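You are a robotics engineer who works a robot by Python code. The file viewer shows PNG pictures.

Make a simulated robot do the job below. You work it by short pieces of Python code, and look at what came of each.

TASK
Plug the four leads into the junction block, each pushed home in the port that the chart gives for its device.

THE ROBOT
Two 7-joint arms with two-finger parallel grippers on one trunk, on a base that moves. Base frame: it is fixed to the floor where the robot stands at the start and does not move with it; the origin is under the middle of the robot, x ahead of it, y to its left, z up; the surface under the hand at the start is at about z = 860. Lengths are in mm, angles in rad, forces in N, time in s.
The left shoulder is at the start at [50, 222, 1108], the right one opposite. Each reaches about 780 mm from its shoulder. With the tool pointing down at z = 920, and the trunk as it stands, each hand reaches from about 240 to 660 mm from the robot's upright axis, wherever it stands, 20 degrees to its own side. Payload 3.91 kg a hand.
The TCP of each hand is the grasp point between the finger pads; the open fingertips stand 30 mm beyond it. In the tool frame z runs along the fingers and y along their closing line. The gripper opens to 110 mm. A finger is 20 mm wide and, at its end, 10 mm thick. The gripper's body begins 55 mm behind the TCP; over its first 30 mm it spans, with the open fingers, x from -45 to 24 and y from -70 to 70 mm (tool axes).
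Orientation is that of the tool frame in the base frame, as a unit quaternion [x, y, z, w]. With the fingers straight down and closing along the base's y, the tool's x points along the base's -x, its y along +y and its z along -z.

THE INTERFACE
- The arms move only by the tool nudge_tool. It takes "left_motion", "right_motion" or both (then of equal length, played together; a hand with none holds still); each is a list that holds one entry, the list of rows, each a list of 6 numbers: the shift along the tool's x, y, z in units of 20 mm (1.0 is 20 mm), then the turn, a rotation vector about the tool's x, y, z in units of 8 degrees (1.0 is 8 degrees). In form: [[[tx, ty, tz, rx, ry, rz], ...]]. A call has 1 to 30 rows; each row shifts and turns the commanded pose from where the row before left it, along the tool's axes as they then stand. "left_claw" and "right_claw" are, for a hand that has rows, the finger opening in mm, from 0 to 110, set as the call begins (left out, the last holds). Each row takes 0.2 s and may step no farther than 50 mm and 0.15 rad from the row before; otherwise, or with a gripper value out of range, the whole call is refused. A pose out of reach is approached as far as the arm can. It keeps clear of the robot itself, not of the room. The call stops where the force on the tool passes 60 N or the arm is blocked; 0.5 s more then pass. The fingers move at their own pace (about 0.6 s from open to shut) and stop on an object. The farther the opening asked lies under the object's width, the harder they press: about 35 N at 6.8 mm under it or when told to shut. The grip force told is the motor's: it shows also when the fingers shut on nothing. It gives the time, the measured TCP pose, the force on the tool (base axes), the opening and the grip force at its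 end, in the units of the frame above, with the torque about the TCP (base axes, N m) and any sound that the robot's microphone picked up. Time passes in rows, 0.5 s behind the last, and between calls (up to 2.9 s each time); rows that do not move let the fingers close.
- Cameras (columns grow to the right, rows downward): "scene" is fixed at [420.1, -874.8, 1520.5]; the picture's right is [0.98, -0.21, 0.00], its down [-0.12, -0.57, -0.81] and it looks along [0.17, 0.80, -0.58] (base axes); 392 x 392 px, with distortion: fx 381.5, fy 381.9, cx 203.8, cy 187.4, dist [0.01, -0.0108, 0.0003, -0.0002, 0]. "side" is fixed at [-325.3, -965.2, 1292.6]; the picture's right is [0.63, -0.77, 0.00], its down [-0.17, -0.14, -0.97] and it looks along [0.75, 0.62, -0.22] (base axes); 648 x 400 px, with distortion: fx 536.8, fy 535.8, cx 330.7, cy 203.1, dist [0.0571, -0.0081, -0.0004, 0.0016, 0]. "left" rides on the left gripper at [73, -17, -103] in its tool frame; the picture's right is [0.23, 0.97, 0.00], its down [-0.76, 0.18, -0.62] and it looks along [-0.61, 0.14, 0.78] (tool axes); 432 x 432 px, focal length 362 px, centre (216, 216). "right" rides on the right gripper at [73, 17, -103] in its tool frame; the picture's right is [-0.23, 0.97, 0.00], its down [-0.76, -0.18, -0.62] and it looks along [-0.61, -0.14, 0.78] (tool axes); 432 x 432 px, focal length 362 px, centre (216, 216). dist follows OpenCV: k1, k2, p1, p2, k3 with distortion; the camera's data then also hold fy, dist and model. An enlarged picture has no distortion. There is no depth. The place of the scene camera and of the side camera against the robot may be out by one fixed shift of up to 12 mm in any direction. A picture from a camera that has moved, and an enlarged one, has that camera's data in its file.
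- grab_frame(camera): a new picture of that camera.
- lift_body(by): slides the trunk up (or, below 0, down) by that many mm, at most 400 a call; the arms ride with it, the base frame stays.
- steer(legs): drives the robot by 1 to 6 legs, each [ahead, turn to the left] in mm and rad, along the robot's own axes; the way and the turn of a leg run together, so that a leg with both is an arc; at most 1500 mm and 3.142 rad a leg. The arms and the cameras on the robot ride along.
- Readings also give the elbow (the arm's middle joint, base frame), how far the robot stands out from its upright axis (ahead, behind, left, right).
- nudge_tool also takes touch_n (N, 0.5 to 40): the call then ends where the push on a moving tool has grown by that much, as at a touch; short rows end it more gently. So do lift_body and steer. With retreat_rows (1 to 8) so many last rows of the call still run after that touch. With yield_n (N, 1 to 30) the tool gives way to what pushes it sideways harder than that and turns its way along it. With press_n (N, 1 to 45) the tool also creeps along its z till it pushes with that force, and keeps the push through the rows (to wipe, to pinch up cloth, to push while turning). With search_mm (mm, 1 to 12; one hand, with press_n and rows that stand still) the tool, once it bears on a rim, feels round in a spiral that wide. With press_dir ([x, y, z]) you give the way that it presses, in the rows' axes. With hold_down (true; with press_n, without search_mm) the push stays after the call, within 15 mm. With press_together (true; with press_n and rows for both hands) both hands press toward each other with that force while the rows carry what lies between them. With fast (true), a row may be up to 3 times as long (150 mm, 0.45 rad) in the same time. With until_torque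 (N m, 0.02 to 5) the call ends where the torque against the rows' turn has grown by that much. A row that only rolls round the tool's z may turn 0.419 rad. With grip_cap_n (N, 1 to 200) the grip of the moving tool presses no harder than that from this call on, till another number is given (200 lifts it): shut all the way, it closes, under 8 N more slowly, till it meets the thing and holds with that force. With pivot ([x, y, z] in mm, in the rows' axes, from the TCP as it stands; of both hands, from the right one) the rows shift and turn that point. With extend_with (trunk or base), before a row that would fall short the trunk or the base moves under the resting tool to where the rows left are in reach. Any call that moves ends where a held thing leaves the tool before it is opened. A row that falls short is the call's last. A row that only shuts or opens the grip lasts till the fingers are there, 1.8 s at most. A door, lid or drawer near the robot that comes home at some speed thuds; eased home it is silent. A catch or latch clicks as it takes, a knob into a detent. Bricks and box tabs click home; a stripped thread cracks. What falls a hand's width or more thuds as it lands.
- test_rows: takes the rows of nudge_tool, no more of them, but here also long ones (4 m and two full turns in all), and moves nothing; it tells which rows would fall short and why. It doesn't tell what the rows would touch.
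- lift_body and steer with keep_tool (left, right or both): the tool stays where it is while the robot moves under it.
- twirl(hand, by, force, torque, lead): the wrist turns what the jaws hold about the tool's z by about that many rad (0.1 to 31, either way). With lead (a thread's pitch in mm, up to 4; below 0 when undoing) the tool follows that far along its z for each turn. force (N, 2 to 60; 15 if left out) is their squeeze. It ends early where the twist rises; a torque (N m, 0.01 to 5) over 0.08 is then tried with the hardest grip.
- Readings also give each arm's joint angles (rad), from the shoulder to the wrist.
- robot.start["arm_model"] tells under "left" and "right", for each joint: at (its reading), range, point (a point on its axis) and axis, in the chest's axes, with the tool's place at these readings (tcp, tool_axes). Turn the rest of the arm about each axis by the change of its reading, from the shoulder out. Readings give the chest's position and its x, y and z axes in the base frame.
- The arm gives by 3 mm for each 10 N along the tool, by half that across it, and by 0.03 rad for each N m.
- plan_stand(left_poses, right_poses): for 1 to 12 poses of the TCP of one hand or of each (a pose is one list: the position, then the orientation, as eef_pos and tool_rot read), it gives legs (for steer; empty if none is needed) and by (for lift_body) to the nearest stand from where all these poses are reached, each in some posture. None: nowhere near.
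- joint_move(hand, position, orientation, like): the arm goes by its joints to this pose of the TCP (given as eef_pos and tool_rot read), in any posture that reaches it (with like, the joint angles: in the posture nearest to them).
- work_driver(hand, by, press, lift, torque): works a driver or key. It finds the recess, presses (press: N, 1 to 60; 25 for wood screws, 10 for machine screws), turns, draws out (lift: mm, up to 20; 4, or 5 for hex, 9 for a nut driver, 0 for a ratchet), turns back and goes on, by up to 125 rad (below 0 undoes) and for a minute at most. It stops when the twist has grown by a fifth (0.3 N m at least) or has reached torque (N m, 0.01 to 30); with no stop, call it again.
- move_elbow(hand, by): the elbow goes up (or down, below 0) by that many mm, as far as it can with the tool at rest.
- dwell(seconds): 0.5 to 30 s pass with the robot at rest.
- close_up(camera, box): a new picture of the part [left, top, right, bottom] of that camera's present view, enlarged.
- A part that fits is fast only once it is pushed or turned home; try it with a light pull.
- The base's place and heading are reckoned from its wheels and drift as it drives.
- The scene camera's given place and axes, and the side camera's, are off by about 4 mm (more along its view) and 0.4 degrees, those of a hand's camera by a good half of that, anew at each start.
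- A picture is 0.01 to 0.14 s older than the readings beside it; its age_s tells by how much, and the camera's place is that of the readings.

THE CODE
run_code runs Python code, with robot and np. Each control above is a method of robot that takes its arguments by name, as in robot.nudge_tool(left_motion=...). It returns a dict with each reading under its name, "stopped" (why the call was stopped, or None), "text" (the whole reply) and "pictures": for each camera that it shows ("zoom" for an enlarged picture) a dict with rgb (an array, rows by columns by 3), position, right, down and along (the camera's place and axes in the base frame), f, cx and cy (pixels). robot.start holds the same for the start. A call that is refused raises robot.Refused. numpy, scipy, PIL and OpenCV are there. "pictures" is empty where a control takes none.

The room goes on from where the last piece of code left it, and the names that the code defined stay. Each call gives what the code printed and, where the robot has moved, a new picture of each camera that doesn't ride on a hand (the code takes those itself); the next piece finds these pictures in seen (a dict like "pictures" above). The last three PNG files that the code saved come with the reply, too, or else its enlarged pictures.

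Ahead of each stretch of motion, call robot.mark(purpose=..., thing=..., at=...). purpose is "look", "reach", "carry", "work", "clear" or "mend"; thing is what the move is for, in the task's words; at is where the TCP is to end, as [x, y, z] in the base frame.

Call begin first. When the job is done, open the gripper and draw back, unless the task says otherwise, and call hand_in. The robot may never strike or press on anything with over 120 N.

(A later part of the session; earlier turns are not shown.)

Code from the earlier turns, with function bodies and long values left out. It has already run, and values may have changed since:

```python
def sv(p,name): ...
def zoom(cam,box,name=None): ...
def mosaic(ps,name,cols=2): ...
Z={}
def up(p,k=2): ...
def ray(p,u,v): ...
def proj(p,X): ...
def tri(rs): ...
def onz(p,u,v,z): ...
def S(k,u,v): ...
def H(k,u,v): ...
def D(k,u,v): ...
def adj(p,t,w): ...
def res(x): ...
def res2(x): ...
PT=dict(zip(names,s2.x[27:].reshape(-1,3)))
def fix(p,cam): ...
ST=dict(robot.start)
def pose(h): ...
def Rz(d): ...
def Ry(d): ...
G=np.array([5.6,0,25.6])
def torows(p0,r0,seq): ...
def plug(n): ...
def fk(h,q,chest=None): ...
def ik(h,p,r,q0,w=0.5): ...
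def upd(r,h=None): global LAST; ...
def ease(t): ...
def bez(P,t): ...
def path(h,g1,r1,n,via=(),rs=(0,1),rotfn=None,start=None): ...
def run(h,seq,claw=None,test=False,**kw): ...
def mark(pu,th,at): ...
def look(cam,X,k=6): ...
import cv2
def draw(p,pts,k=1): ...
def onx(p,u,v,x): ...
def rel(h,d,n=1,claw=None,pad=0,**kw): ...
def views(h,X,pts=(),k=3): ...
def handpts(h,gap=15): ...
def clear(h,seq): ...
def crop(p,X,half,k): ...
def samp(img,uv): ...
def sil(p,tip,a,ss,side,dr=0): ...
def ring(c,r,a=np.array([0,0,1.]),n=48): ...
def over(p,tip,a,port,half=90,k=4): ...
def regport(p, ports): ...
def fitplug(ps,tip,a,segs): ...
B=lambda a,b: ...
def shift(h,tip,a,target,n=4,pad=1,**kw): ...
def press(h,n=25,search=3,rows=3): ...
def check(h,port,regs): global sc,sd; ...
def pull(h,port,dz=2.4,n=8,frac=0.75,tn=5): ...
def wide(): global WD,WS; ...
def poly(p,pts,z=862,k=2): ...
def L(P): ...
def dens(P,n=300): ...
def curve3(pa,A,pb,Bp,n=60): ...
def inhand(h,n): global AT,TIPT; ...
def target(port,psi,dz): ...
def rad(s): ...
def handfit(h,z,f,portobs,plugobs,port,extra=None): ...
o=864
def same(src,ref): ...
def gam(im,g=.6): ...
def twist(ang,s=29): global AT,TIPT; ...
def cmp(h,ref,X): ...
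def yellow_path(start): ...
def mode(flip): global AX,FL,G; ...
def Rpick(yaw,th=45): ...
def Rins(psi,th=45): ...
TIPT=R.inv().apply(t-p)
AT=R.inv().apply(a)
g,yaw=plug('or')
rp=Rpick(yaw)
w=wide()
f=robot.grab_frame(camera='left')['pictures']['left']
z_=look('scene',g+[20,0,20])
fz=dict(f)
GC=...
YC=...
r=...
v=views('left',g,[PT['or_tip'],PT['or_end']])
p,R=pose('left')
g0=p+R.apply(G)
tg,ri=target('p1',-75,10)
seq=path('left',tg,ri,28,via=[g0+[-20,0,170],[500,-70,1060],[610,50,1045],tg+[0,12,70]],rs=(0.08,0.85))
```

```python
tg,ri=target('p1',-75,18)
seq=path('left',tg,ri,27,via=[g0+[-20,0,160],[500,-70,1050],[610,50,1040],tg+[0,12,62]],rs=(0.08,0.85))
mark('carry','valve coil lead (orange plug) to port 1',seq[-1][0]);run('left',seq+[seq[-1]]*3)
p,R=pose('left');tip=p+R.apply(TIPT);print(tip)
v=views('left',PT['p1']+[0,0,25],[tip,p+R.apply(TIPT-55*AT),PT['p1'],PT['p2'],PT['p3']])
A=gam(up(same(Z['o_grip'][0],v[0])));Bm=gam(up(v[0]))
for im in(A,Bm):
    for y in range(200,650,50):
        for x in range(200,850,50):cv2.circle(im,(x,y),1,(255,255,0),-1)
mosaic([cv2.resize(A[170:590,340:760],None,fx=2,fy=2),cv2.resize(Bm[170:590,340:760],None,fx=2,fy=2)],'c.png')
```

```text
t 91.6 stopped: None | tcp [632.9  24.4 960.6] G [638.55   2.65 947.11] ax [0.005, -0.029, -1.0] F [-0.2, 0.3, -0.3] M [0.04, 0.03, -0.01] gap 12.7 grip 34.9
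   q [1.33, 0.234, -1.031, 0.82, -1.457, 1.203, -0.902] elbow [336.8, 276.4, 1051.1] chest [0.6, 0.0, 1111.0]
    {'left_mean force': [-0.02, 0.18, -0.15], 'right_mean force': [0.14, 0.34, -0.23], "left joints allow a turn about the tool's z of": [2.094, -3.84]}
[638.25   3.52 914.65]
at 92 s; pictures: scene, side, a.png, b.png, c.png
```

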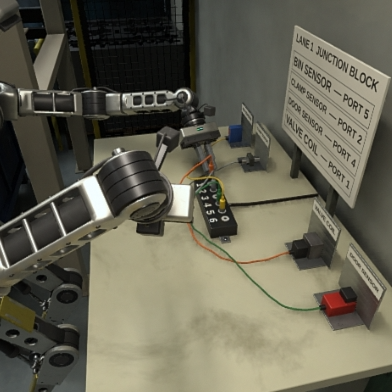

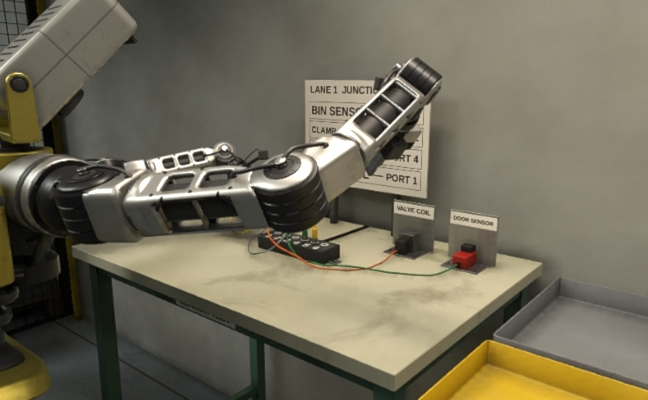

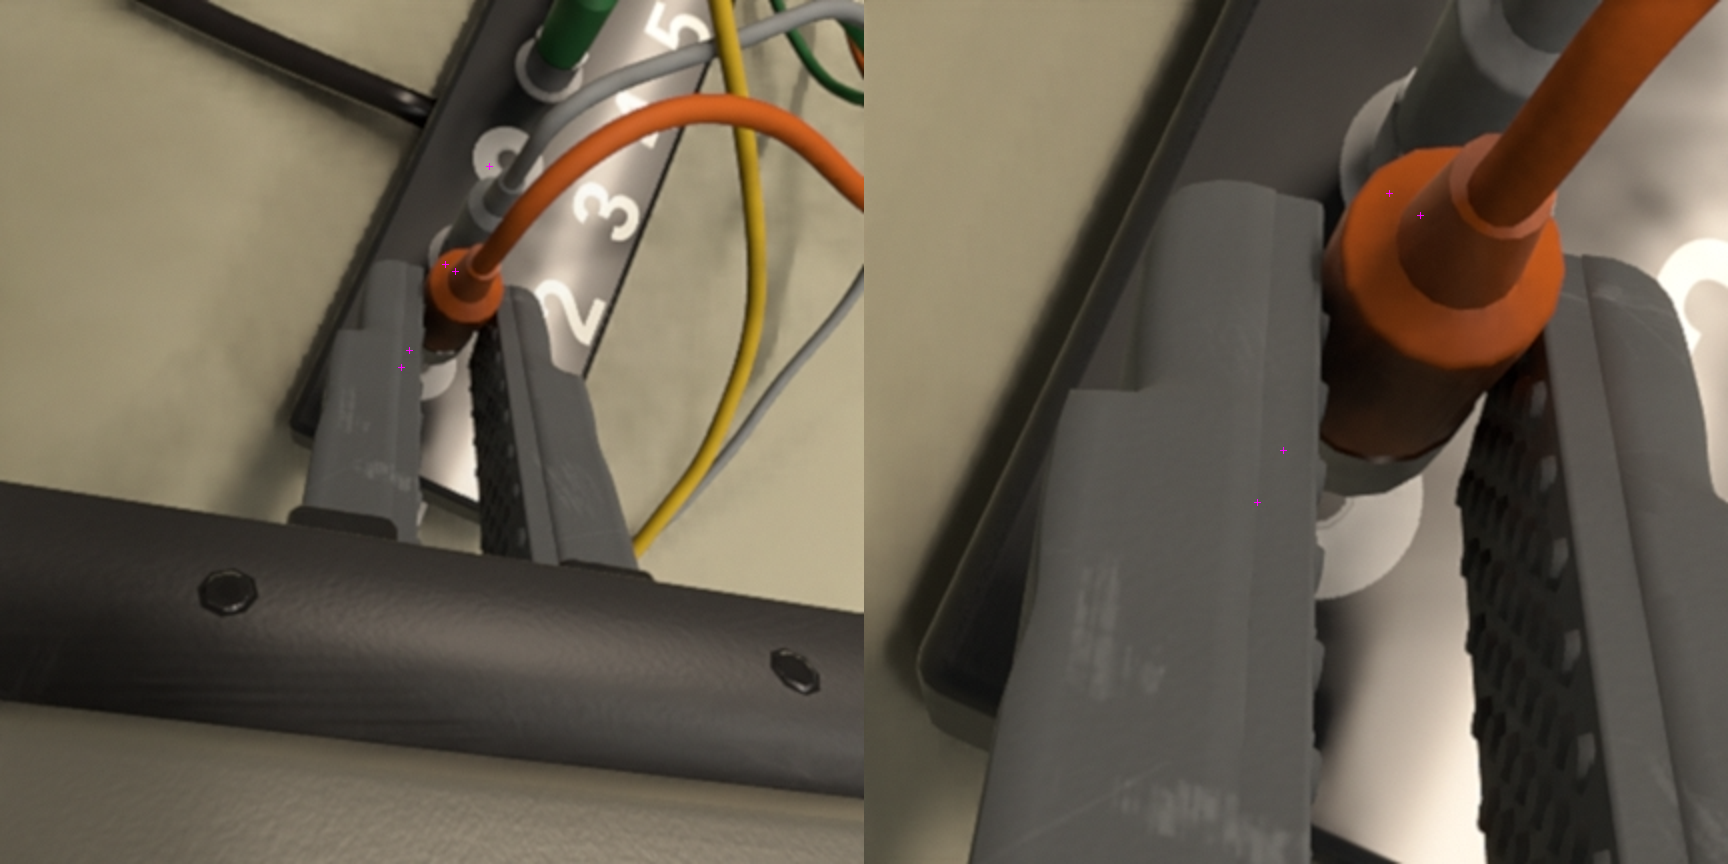

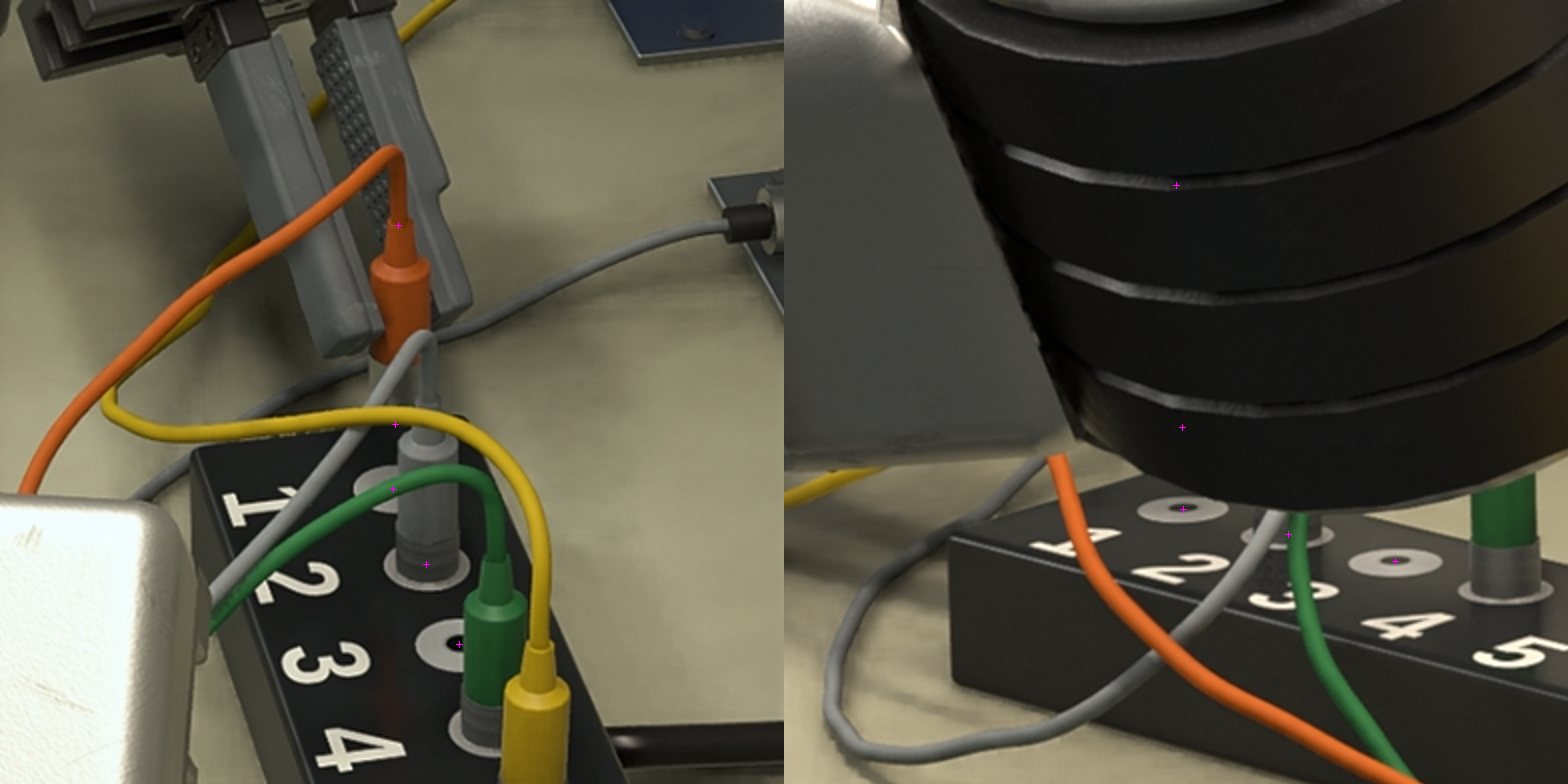

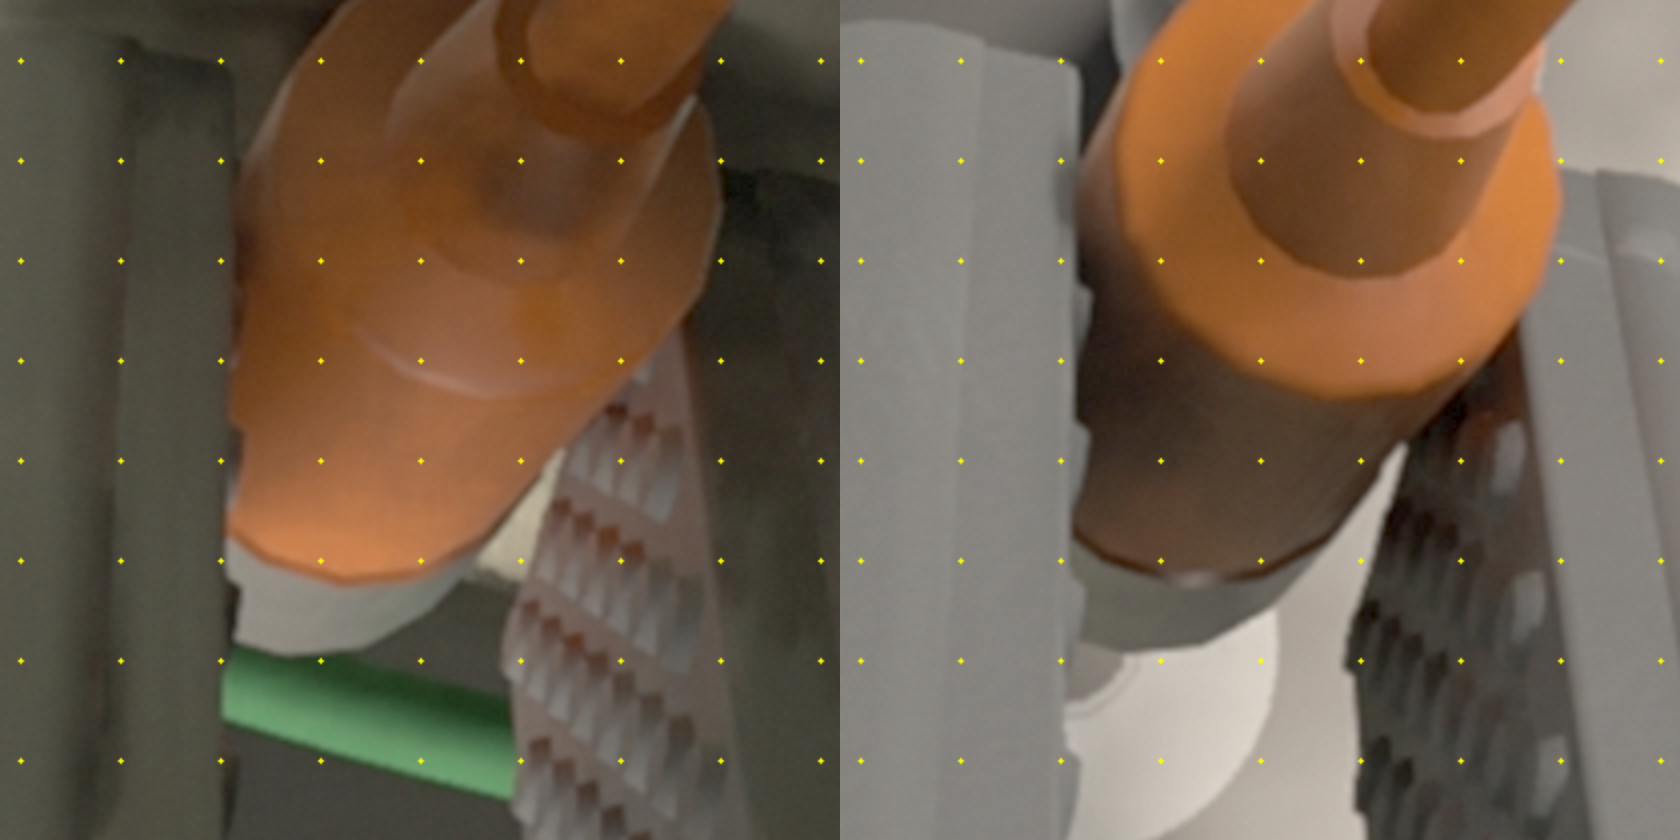

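```python
PT['p1']=PT['p2']+(PT['p2']-PT['p4'])/2;print(PT['p1'])
sc=regport(v[1],[PT['p2'],PT['p3']])
t,a,im=handfit('left',v[0],v[3],[('z','p1',10.2,(1422-o,490)),('z','p1',10.2,(1325-o,599)),('z','p1',10.2,(1390-o,568)),('z','p2',10.2,(1340-o,160)),('f','p3',0,(507,163)),('f','p4',0,(549,68))],
 [(55,'c',(1503-o,186)),(42.5,'e',(1342-o,240)),(42.5,'e',(1564-o,265)),(42.5,'e',(1455-o,368)),(42.5,'e',(1430-o,148)),(20,'e',(1378-o,462)),(9,'e',(1350-o,496))],'p1')
mosaic([im,over(v[1],t,a,PT['p1'])],'a.png')
```

```text
[638.66   4.12 895.84]
reg [0.22 0.51] -99
res [ 0.3 -0.4 -0.1 -1.2  1.1 -1.5  0.4  1.3 -0.4 -0.5 -0.1 -0.4 -0.4  0.5  0.1  0.3  2.2  1.9  0.1  1.  -1.2 -0.7  0.5  0.1 -0.   0.5  0.5]
tip [639.01   3.63 914.64] axis [0.005, 0.006, -1.0] to port [ -0.35   0.48 -18.8 ]
at 92 s; pictures: a.png
```

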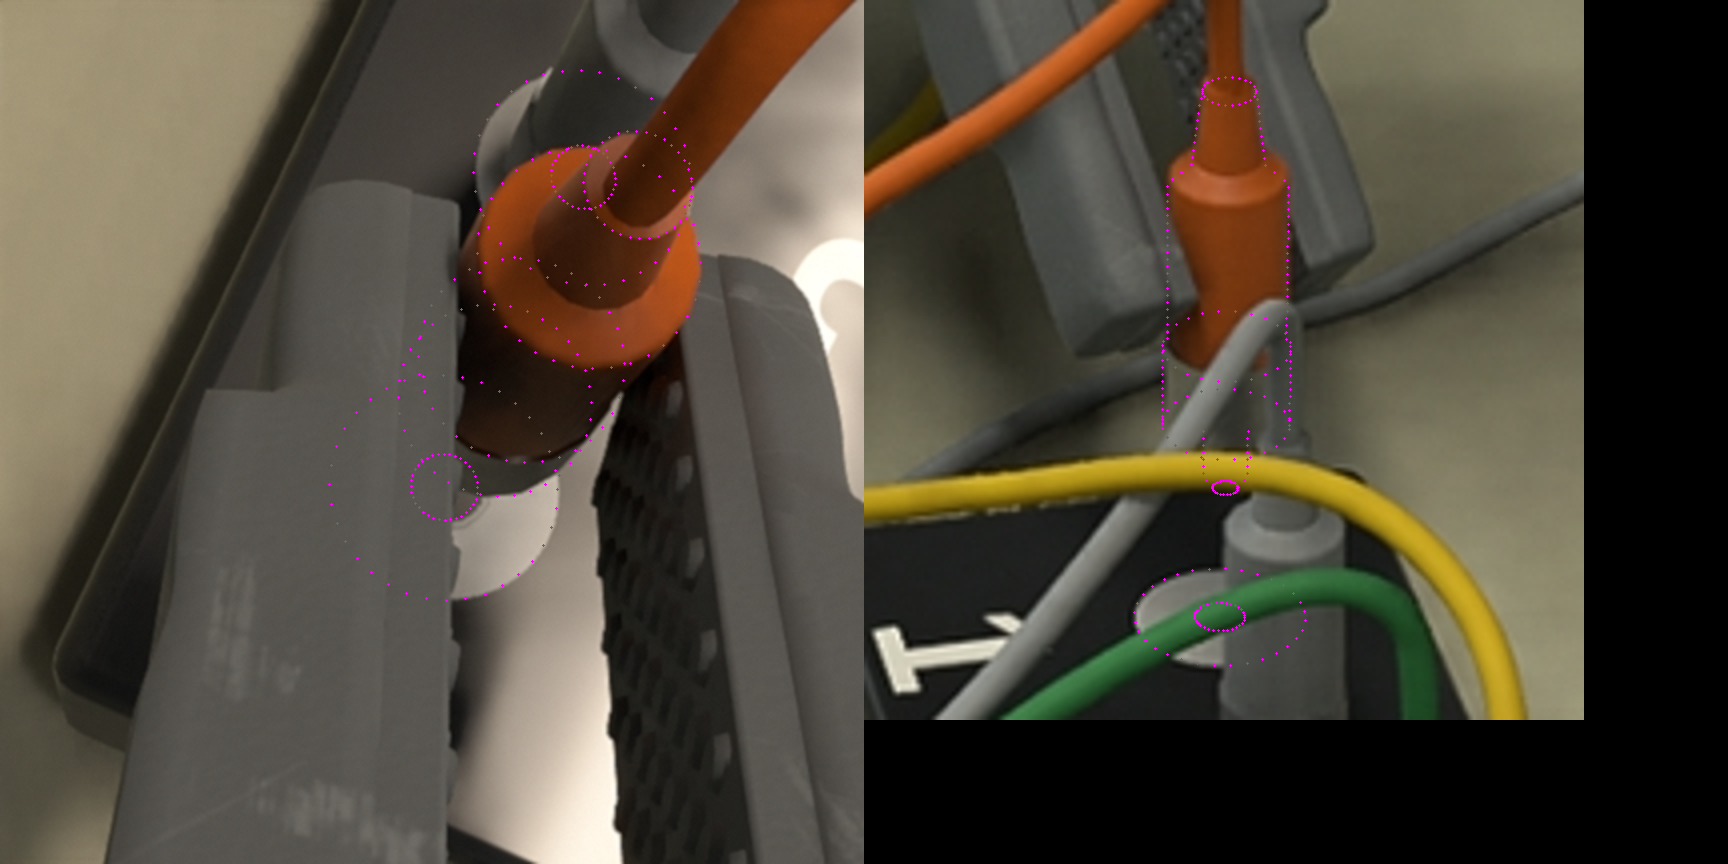

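```python
p,R=pose('left');TIPT=R.inv().apply(t+[0,0,0.8]-p)
seq=shift('left',t+[0,0,0.8],[0,0,-1],PT['p1']+[0,0,2],n=5,pad=2)
run('left',seq)
check('left','p1',(3,))
```

```text
t 93.1 stopped: None | tcp [633.8  25.8 942.3] G [639.45   4.05 928.81] ax [0.005, -0.029, -1.0] F [-0.2, 0.6, -0.1] M [0.04, 0.01, 0.03] gap 12.7 grip 35.1
   q [1.3, 0.23, -1.035, 0.81, -1.457, 1.182, -0.93] elbow [336.1, 273.1, 1043.0] chest [0.6, 0.0, 1111.0]
    {'left_mean force': [0.12, 0.14, 0.49], 'right_mean force': [-0.15, 0.1, 0.1], "left joints allow a turn about the tool's z of": [2.094, -3.84]}
tip [639.91   5.03 897.14] [-0.002, -0.002, -1.0] port [638.66   4.12 895.84]
reg [0.39 0.56] -47
reg [-0.18  0.64] -50
at 93 s; pictures: scene, side, a.png
```

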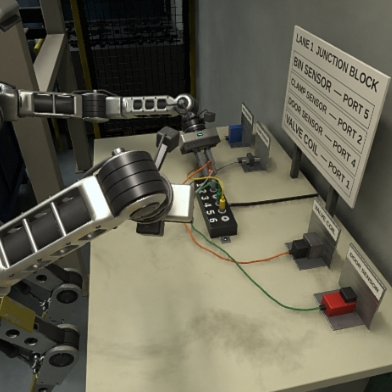

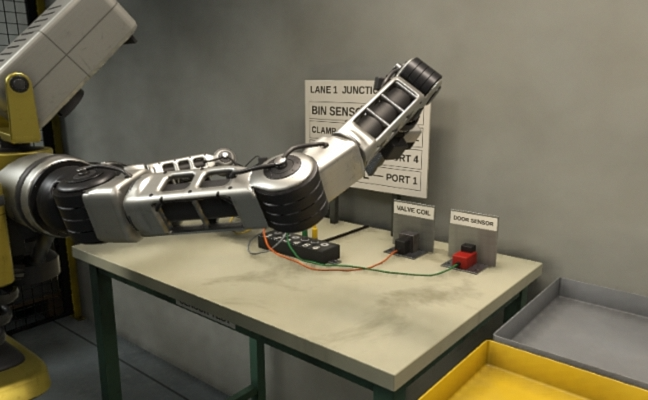

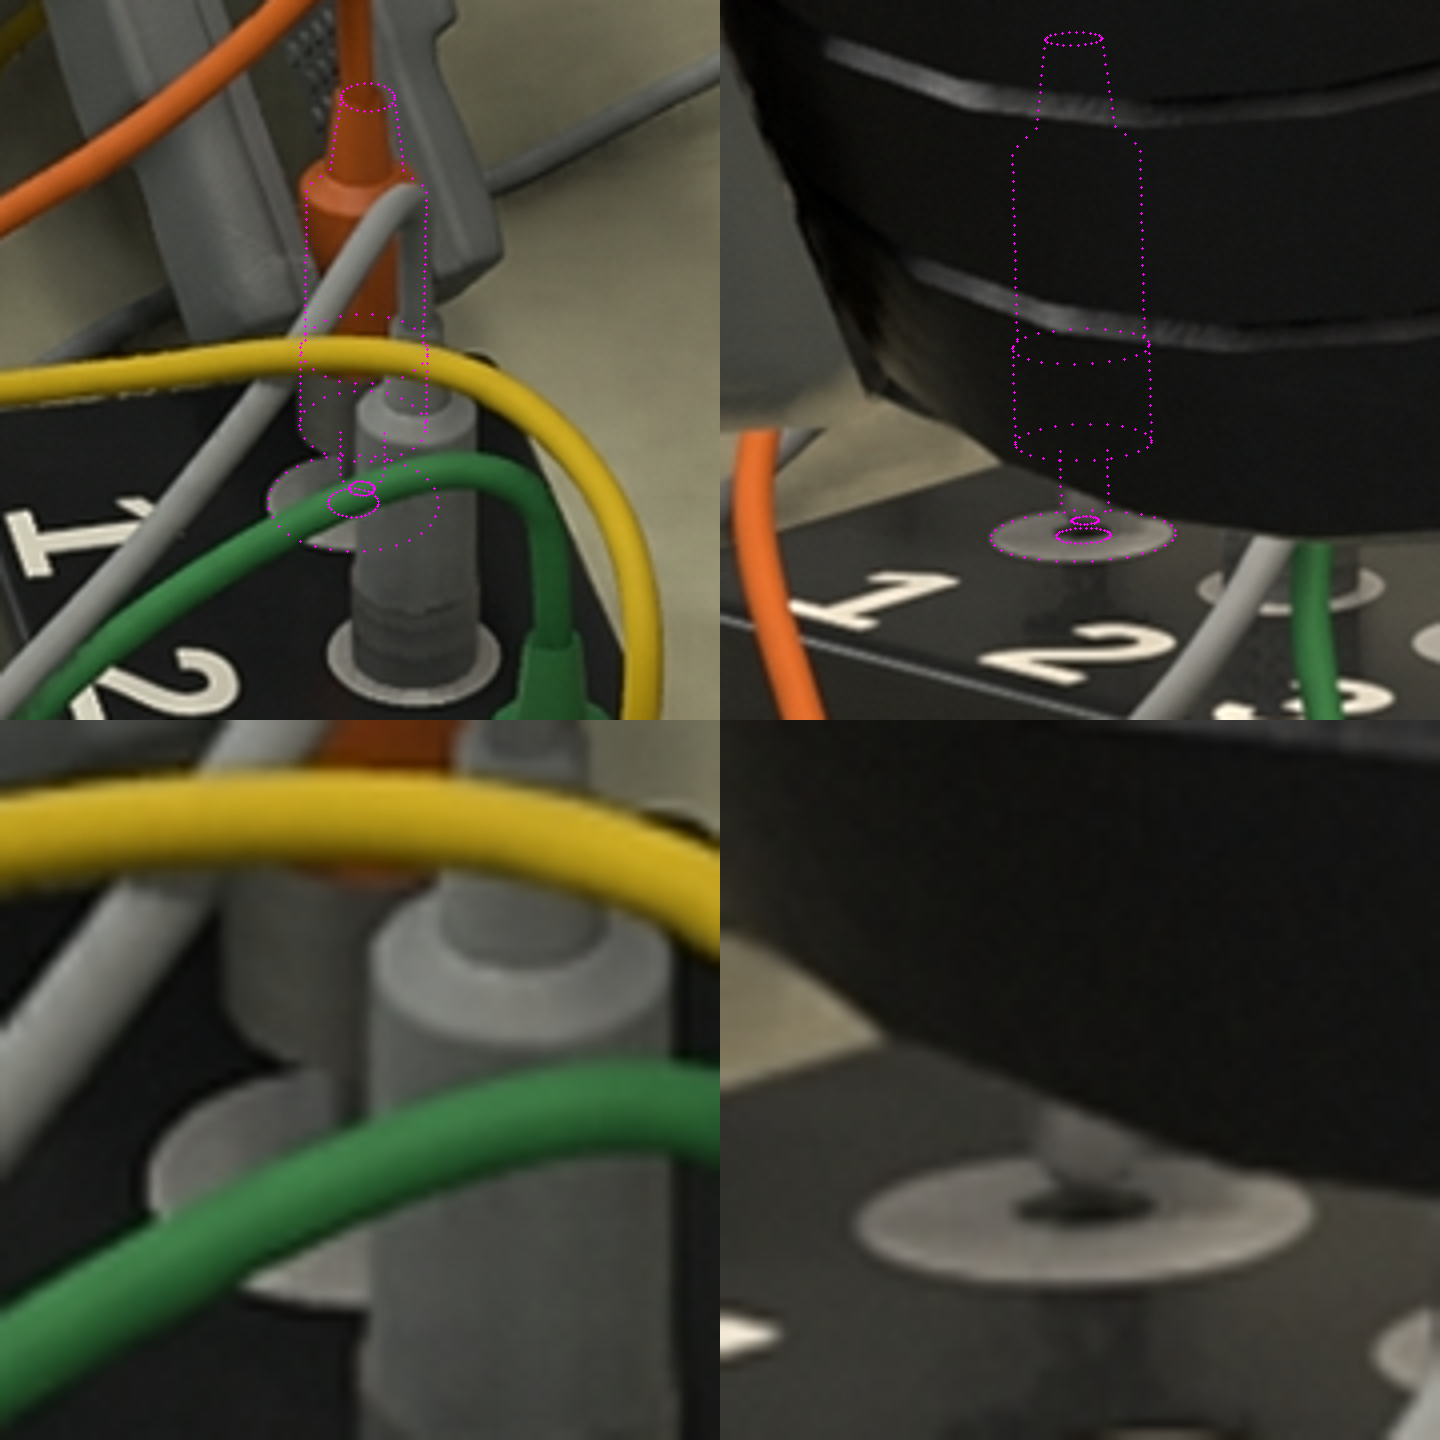

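```python
mark('work','valve coil lead (orange plug) into port 1',pose('left')[0]+[0,0,-11])
r=press('left',22)
check('left','p1',(3,));n5=cmp('left',v[0],PT['p1']+[0,0,15])
```

```text
t 96.5 stopped: stopped in row 3 (left hand): it sank and bears again, or is held from two sides; the commanded pose is now the measured one | tcp [633.2  25.7 930.8] G [638.66   3.22 918.49] ax [0.02, -0.078, -0.997] F [-3.2, 1.2, 1.3] M [0.04, 0.1, -0.04] gap 12.6 grip 34.8
   q [1.258, 0.237, -1.007, 0.805, -1.424, 1.155, -1.0] elbow [332.8, 276.2, 1028.5] chest [0.1, 0.1, 1110.7]
    {'left_mean force': [-1.4, 0.52, 8.44], 'right_mean force': [-0.04, -0.12, 0.08], "left joints allow a turn about the tool's z of": [1.92, -4.014], 'the left tool went since the first touch': [-0.1, 1.5, -7.5], 'heard': 'snap', 'stopped in row 3 (left hand)': 'it sank and bears again, or is held from two sides; the commanded pose is now the measured one'}
tip [639.62   2.63 886.81] [0.013, -0.051, -0.999] port [638.66   4.12 895.84]
reg [0.38 0.56] -47
reg [-0.15  0.64] -49
at 96 s; pictures: scene, side, a.png, b.png
```

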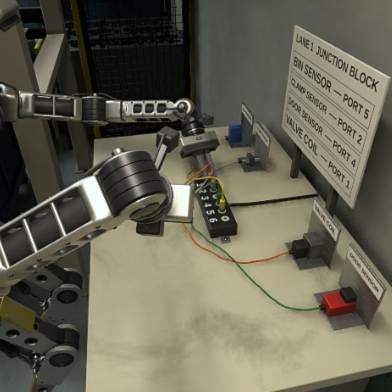

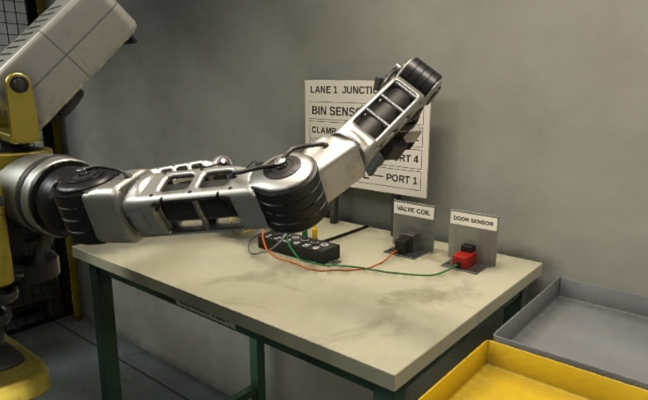

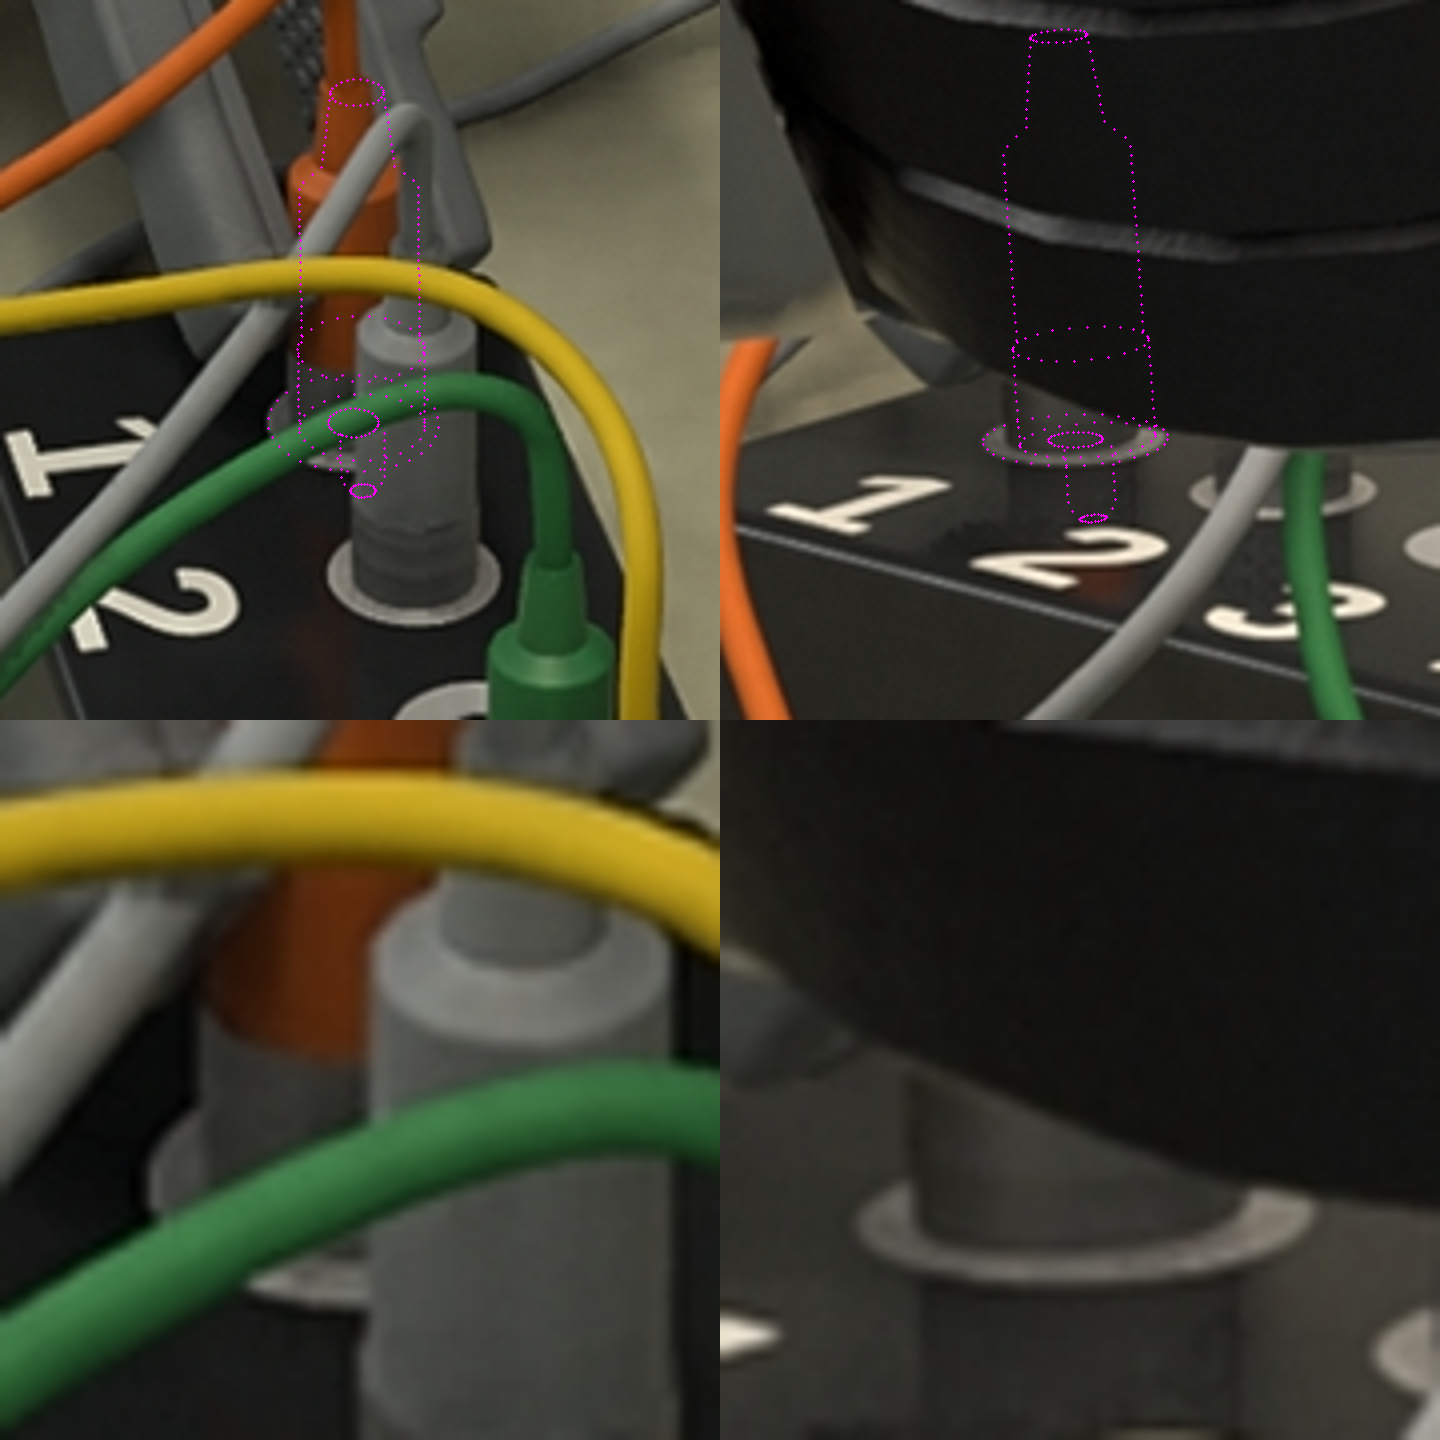

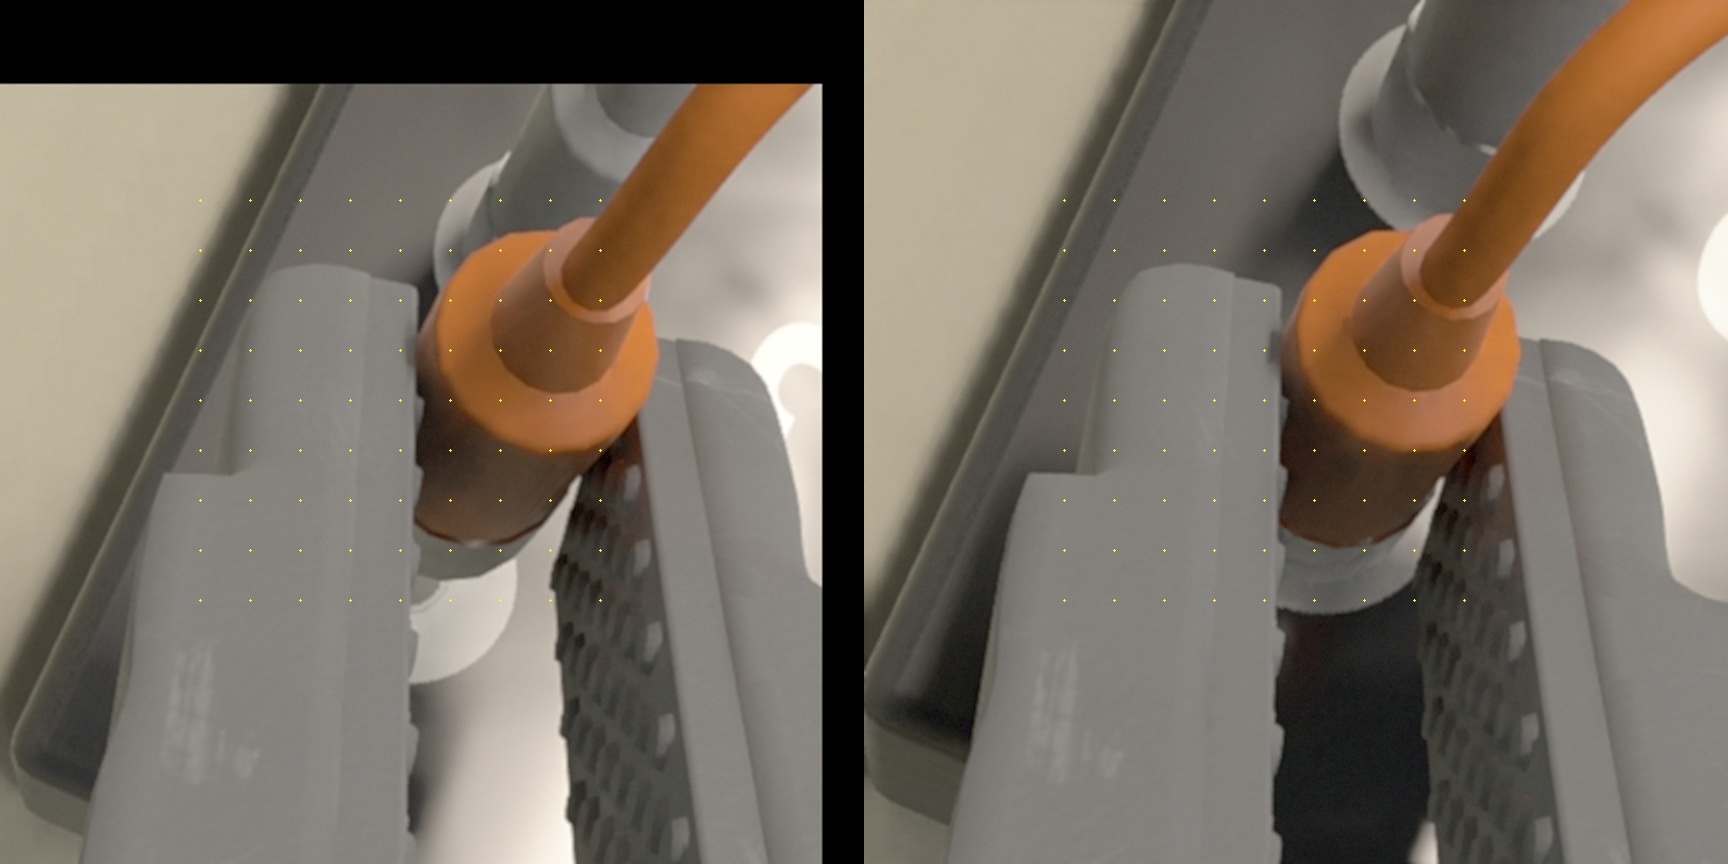

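```python
mark('work','valve coil lead (orange plug): light pull',pose('left')[0]+[0,0,2])
r=pull('left','p1',dz=6.3,n=16,frac=0.65,tn=5.5)
check('left','p1',(3,))
```

```text
t 99.7 stopped: stopped in row 13 (left hand): the force on the tool changed by as much as was asked; the commanded pose now lies on the row's line, as far along as the tool got | tcp [632.7  24.6 930.7] G [637.86   2.65 917.35] ax [0.004, -0.036, -0.999] F [-0.2, -0.4, -0.4] M [0.03, 0.03, -0.02] gap 12.6 grip 35.6
   q [1.286, 0.22, -1.031, 0.78, -1.443, 1.18, -0.979] elbow [334.4, 270.1, 1038.0] chest [0.6, 0.0, 1111.0]
    {"left joints allow a turn about the tool's z of": [1.92, -4.014], 'stopped in row 13 (left hand)': "the force on the tool changed by as much as was asked; the commanded pose now lies on the row's line, as far along as the tool got"}
tip [638.32   3.41 885.68] [-0.002, -0.008, -1.0] port [638.66   4.12 895.84]
reg [0.39 0.56] -47
reg [-0.18  0.64] -50
at 100 s; pictures: scene, side, a.png
```

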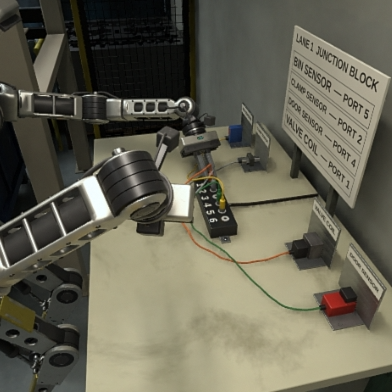

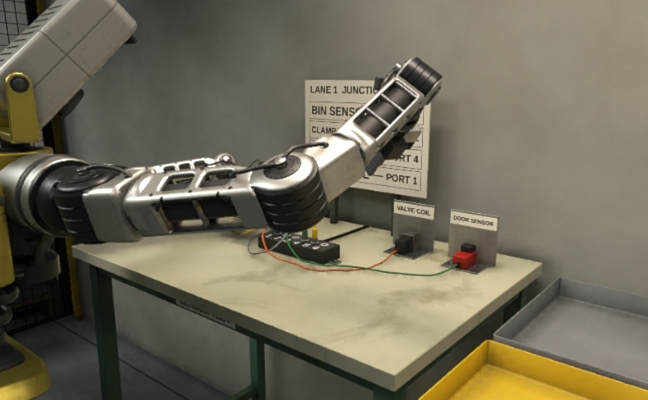

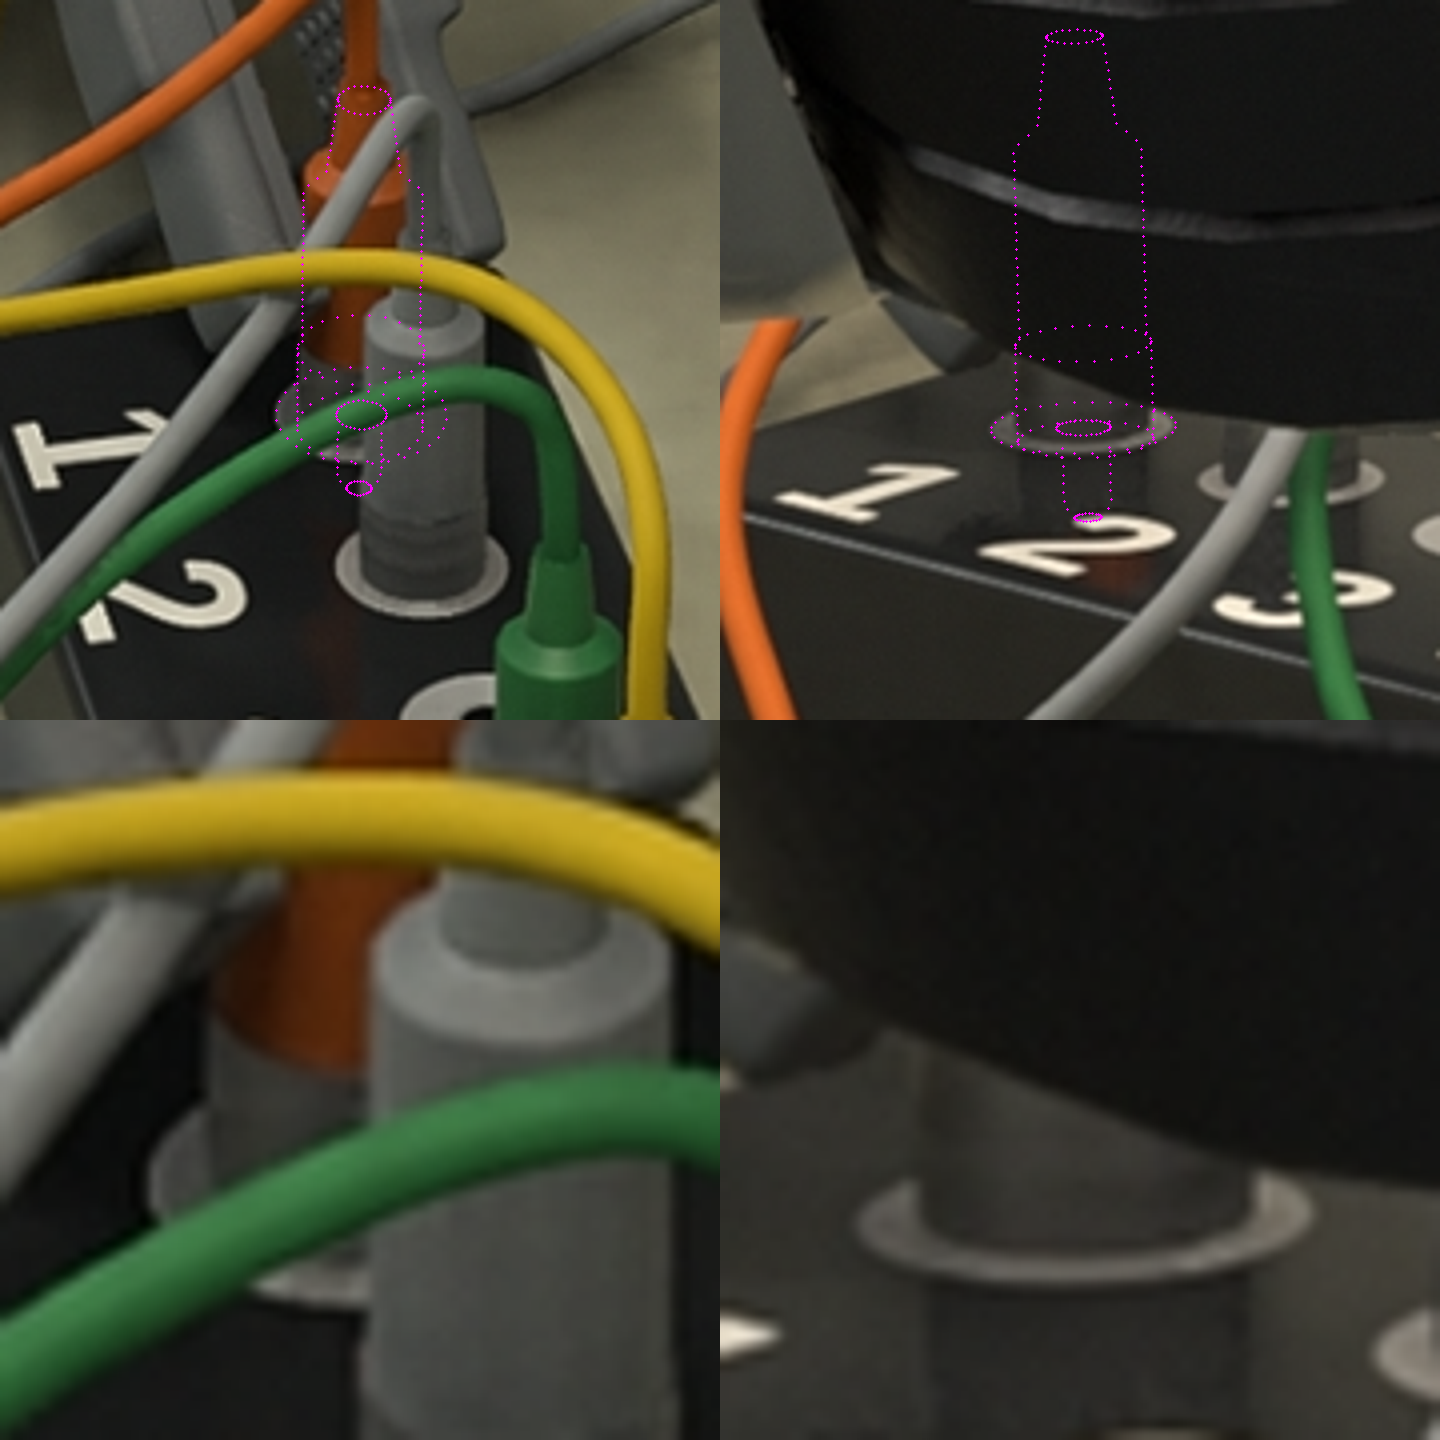

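```python
p,R=pose('left');g0=p+R.apply(G);back=-R.apply([0,0,1])
seq=[(p,R)]*2+path('left',np.array([530,130,1090.]),R,12,via=[g0+back*60,g0+back*150])
mark('clear','valve coil lead (orange plug)',seq[-1][0]);run('left',seq,claw=40)
f=robot.grab_frame(camera='left')['pictures']['left'];z_=look('left',PT['p2']+[0,-10,20],3)
mosaic([gam(up(f),.8),gam(up(z_),.8)],'c.png')
a=look('scene',PT['p3']+[0,0,22],5);b=look('side',PT['p3']+[0,0,10],6)
tops=[PT['p%d'%i]+[0,0,46] for i in(1,2,4,5)]
mosaic([draw(a,tops,2),up(zoom('scene',[150,90,392,335]))],'a.png');mosaic([gam(up(b),.8)],'b.png',1)
```

```text
t 103.1 stopped: None | tcp [ 523.3  154.5 1102.9] G [ 528.57  132.44 1089.78] ax [0.011, -0.044, -0.999] F [0.5, -0.4, 0.3] M [-0.01, 0.01, -0.02] gap 39.5 grip 0.1
   q [1.396, 0.757, -0.874, 1.466, -1.265, 1.454, -0.613] elbow [276.5, 415.6, 1085.9] chest [0.5, 0.0, 1111.0]
    {"left joints allow a turn about the tool's z of": [2.443, -3.665]}
at 103 s; pictures: scene, side, c.png, a.png, b.png
```

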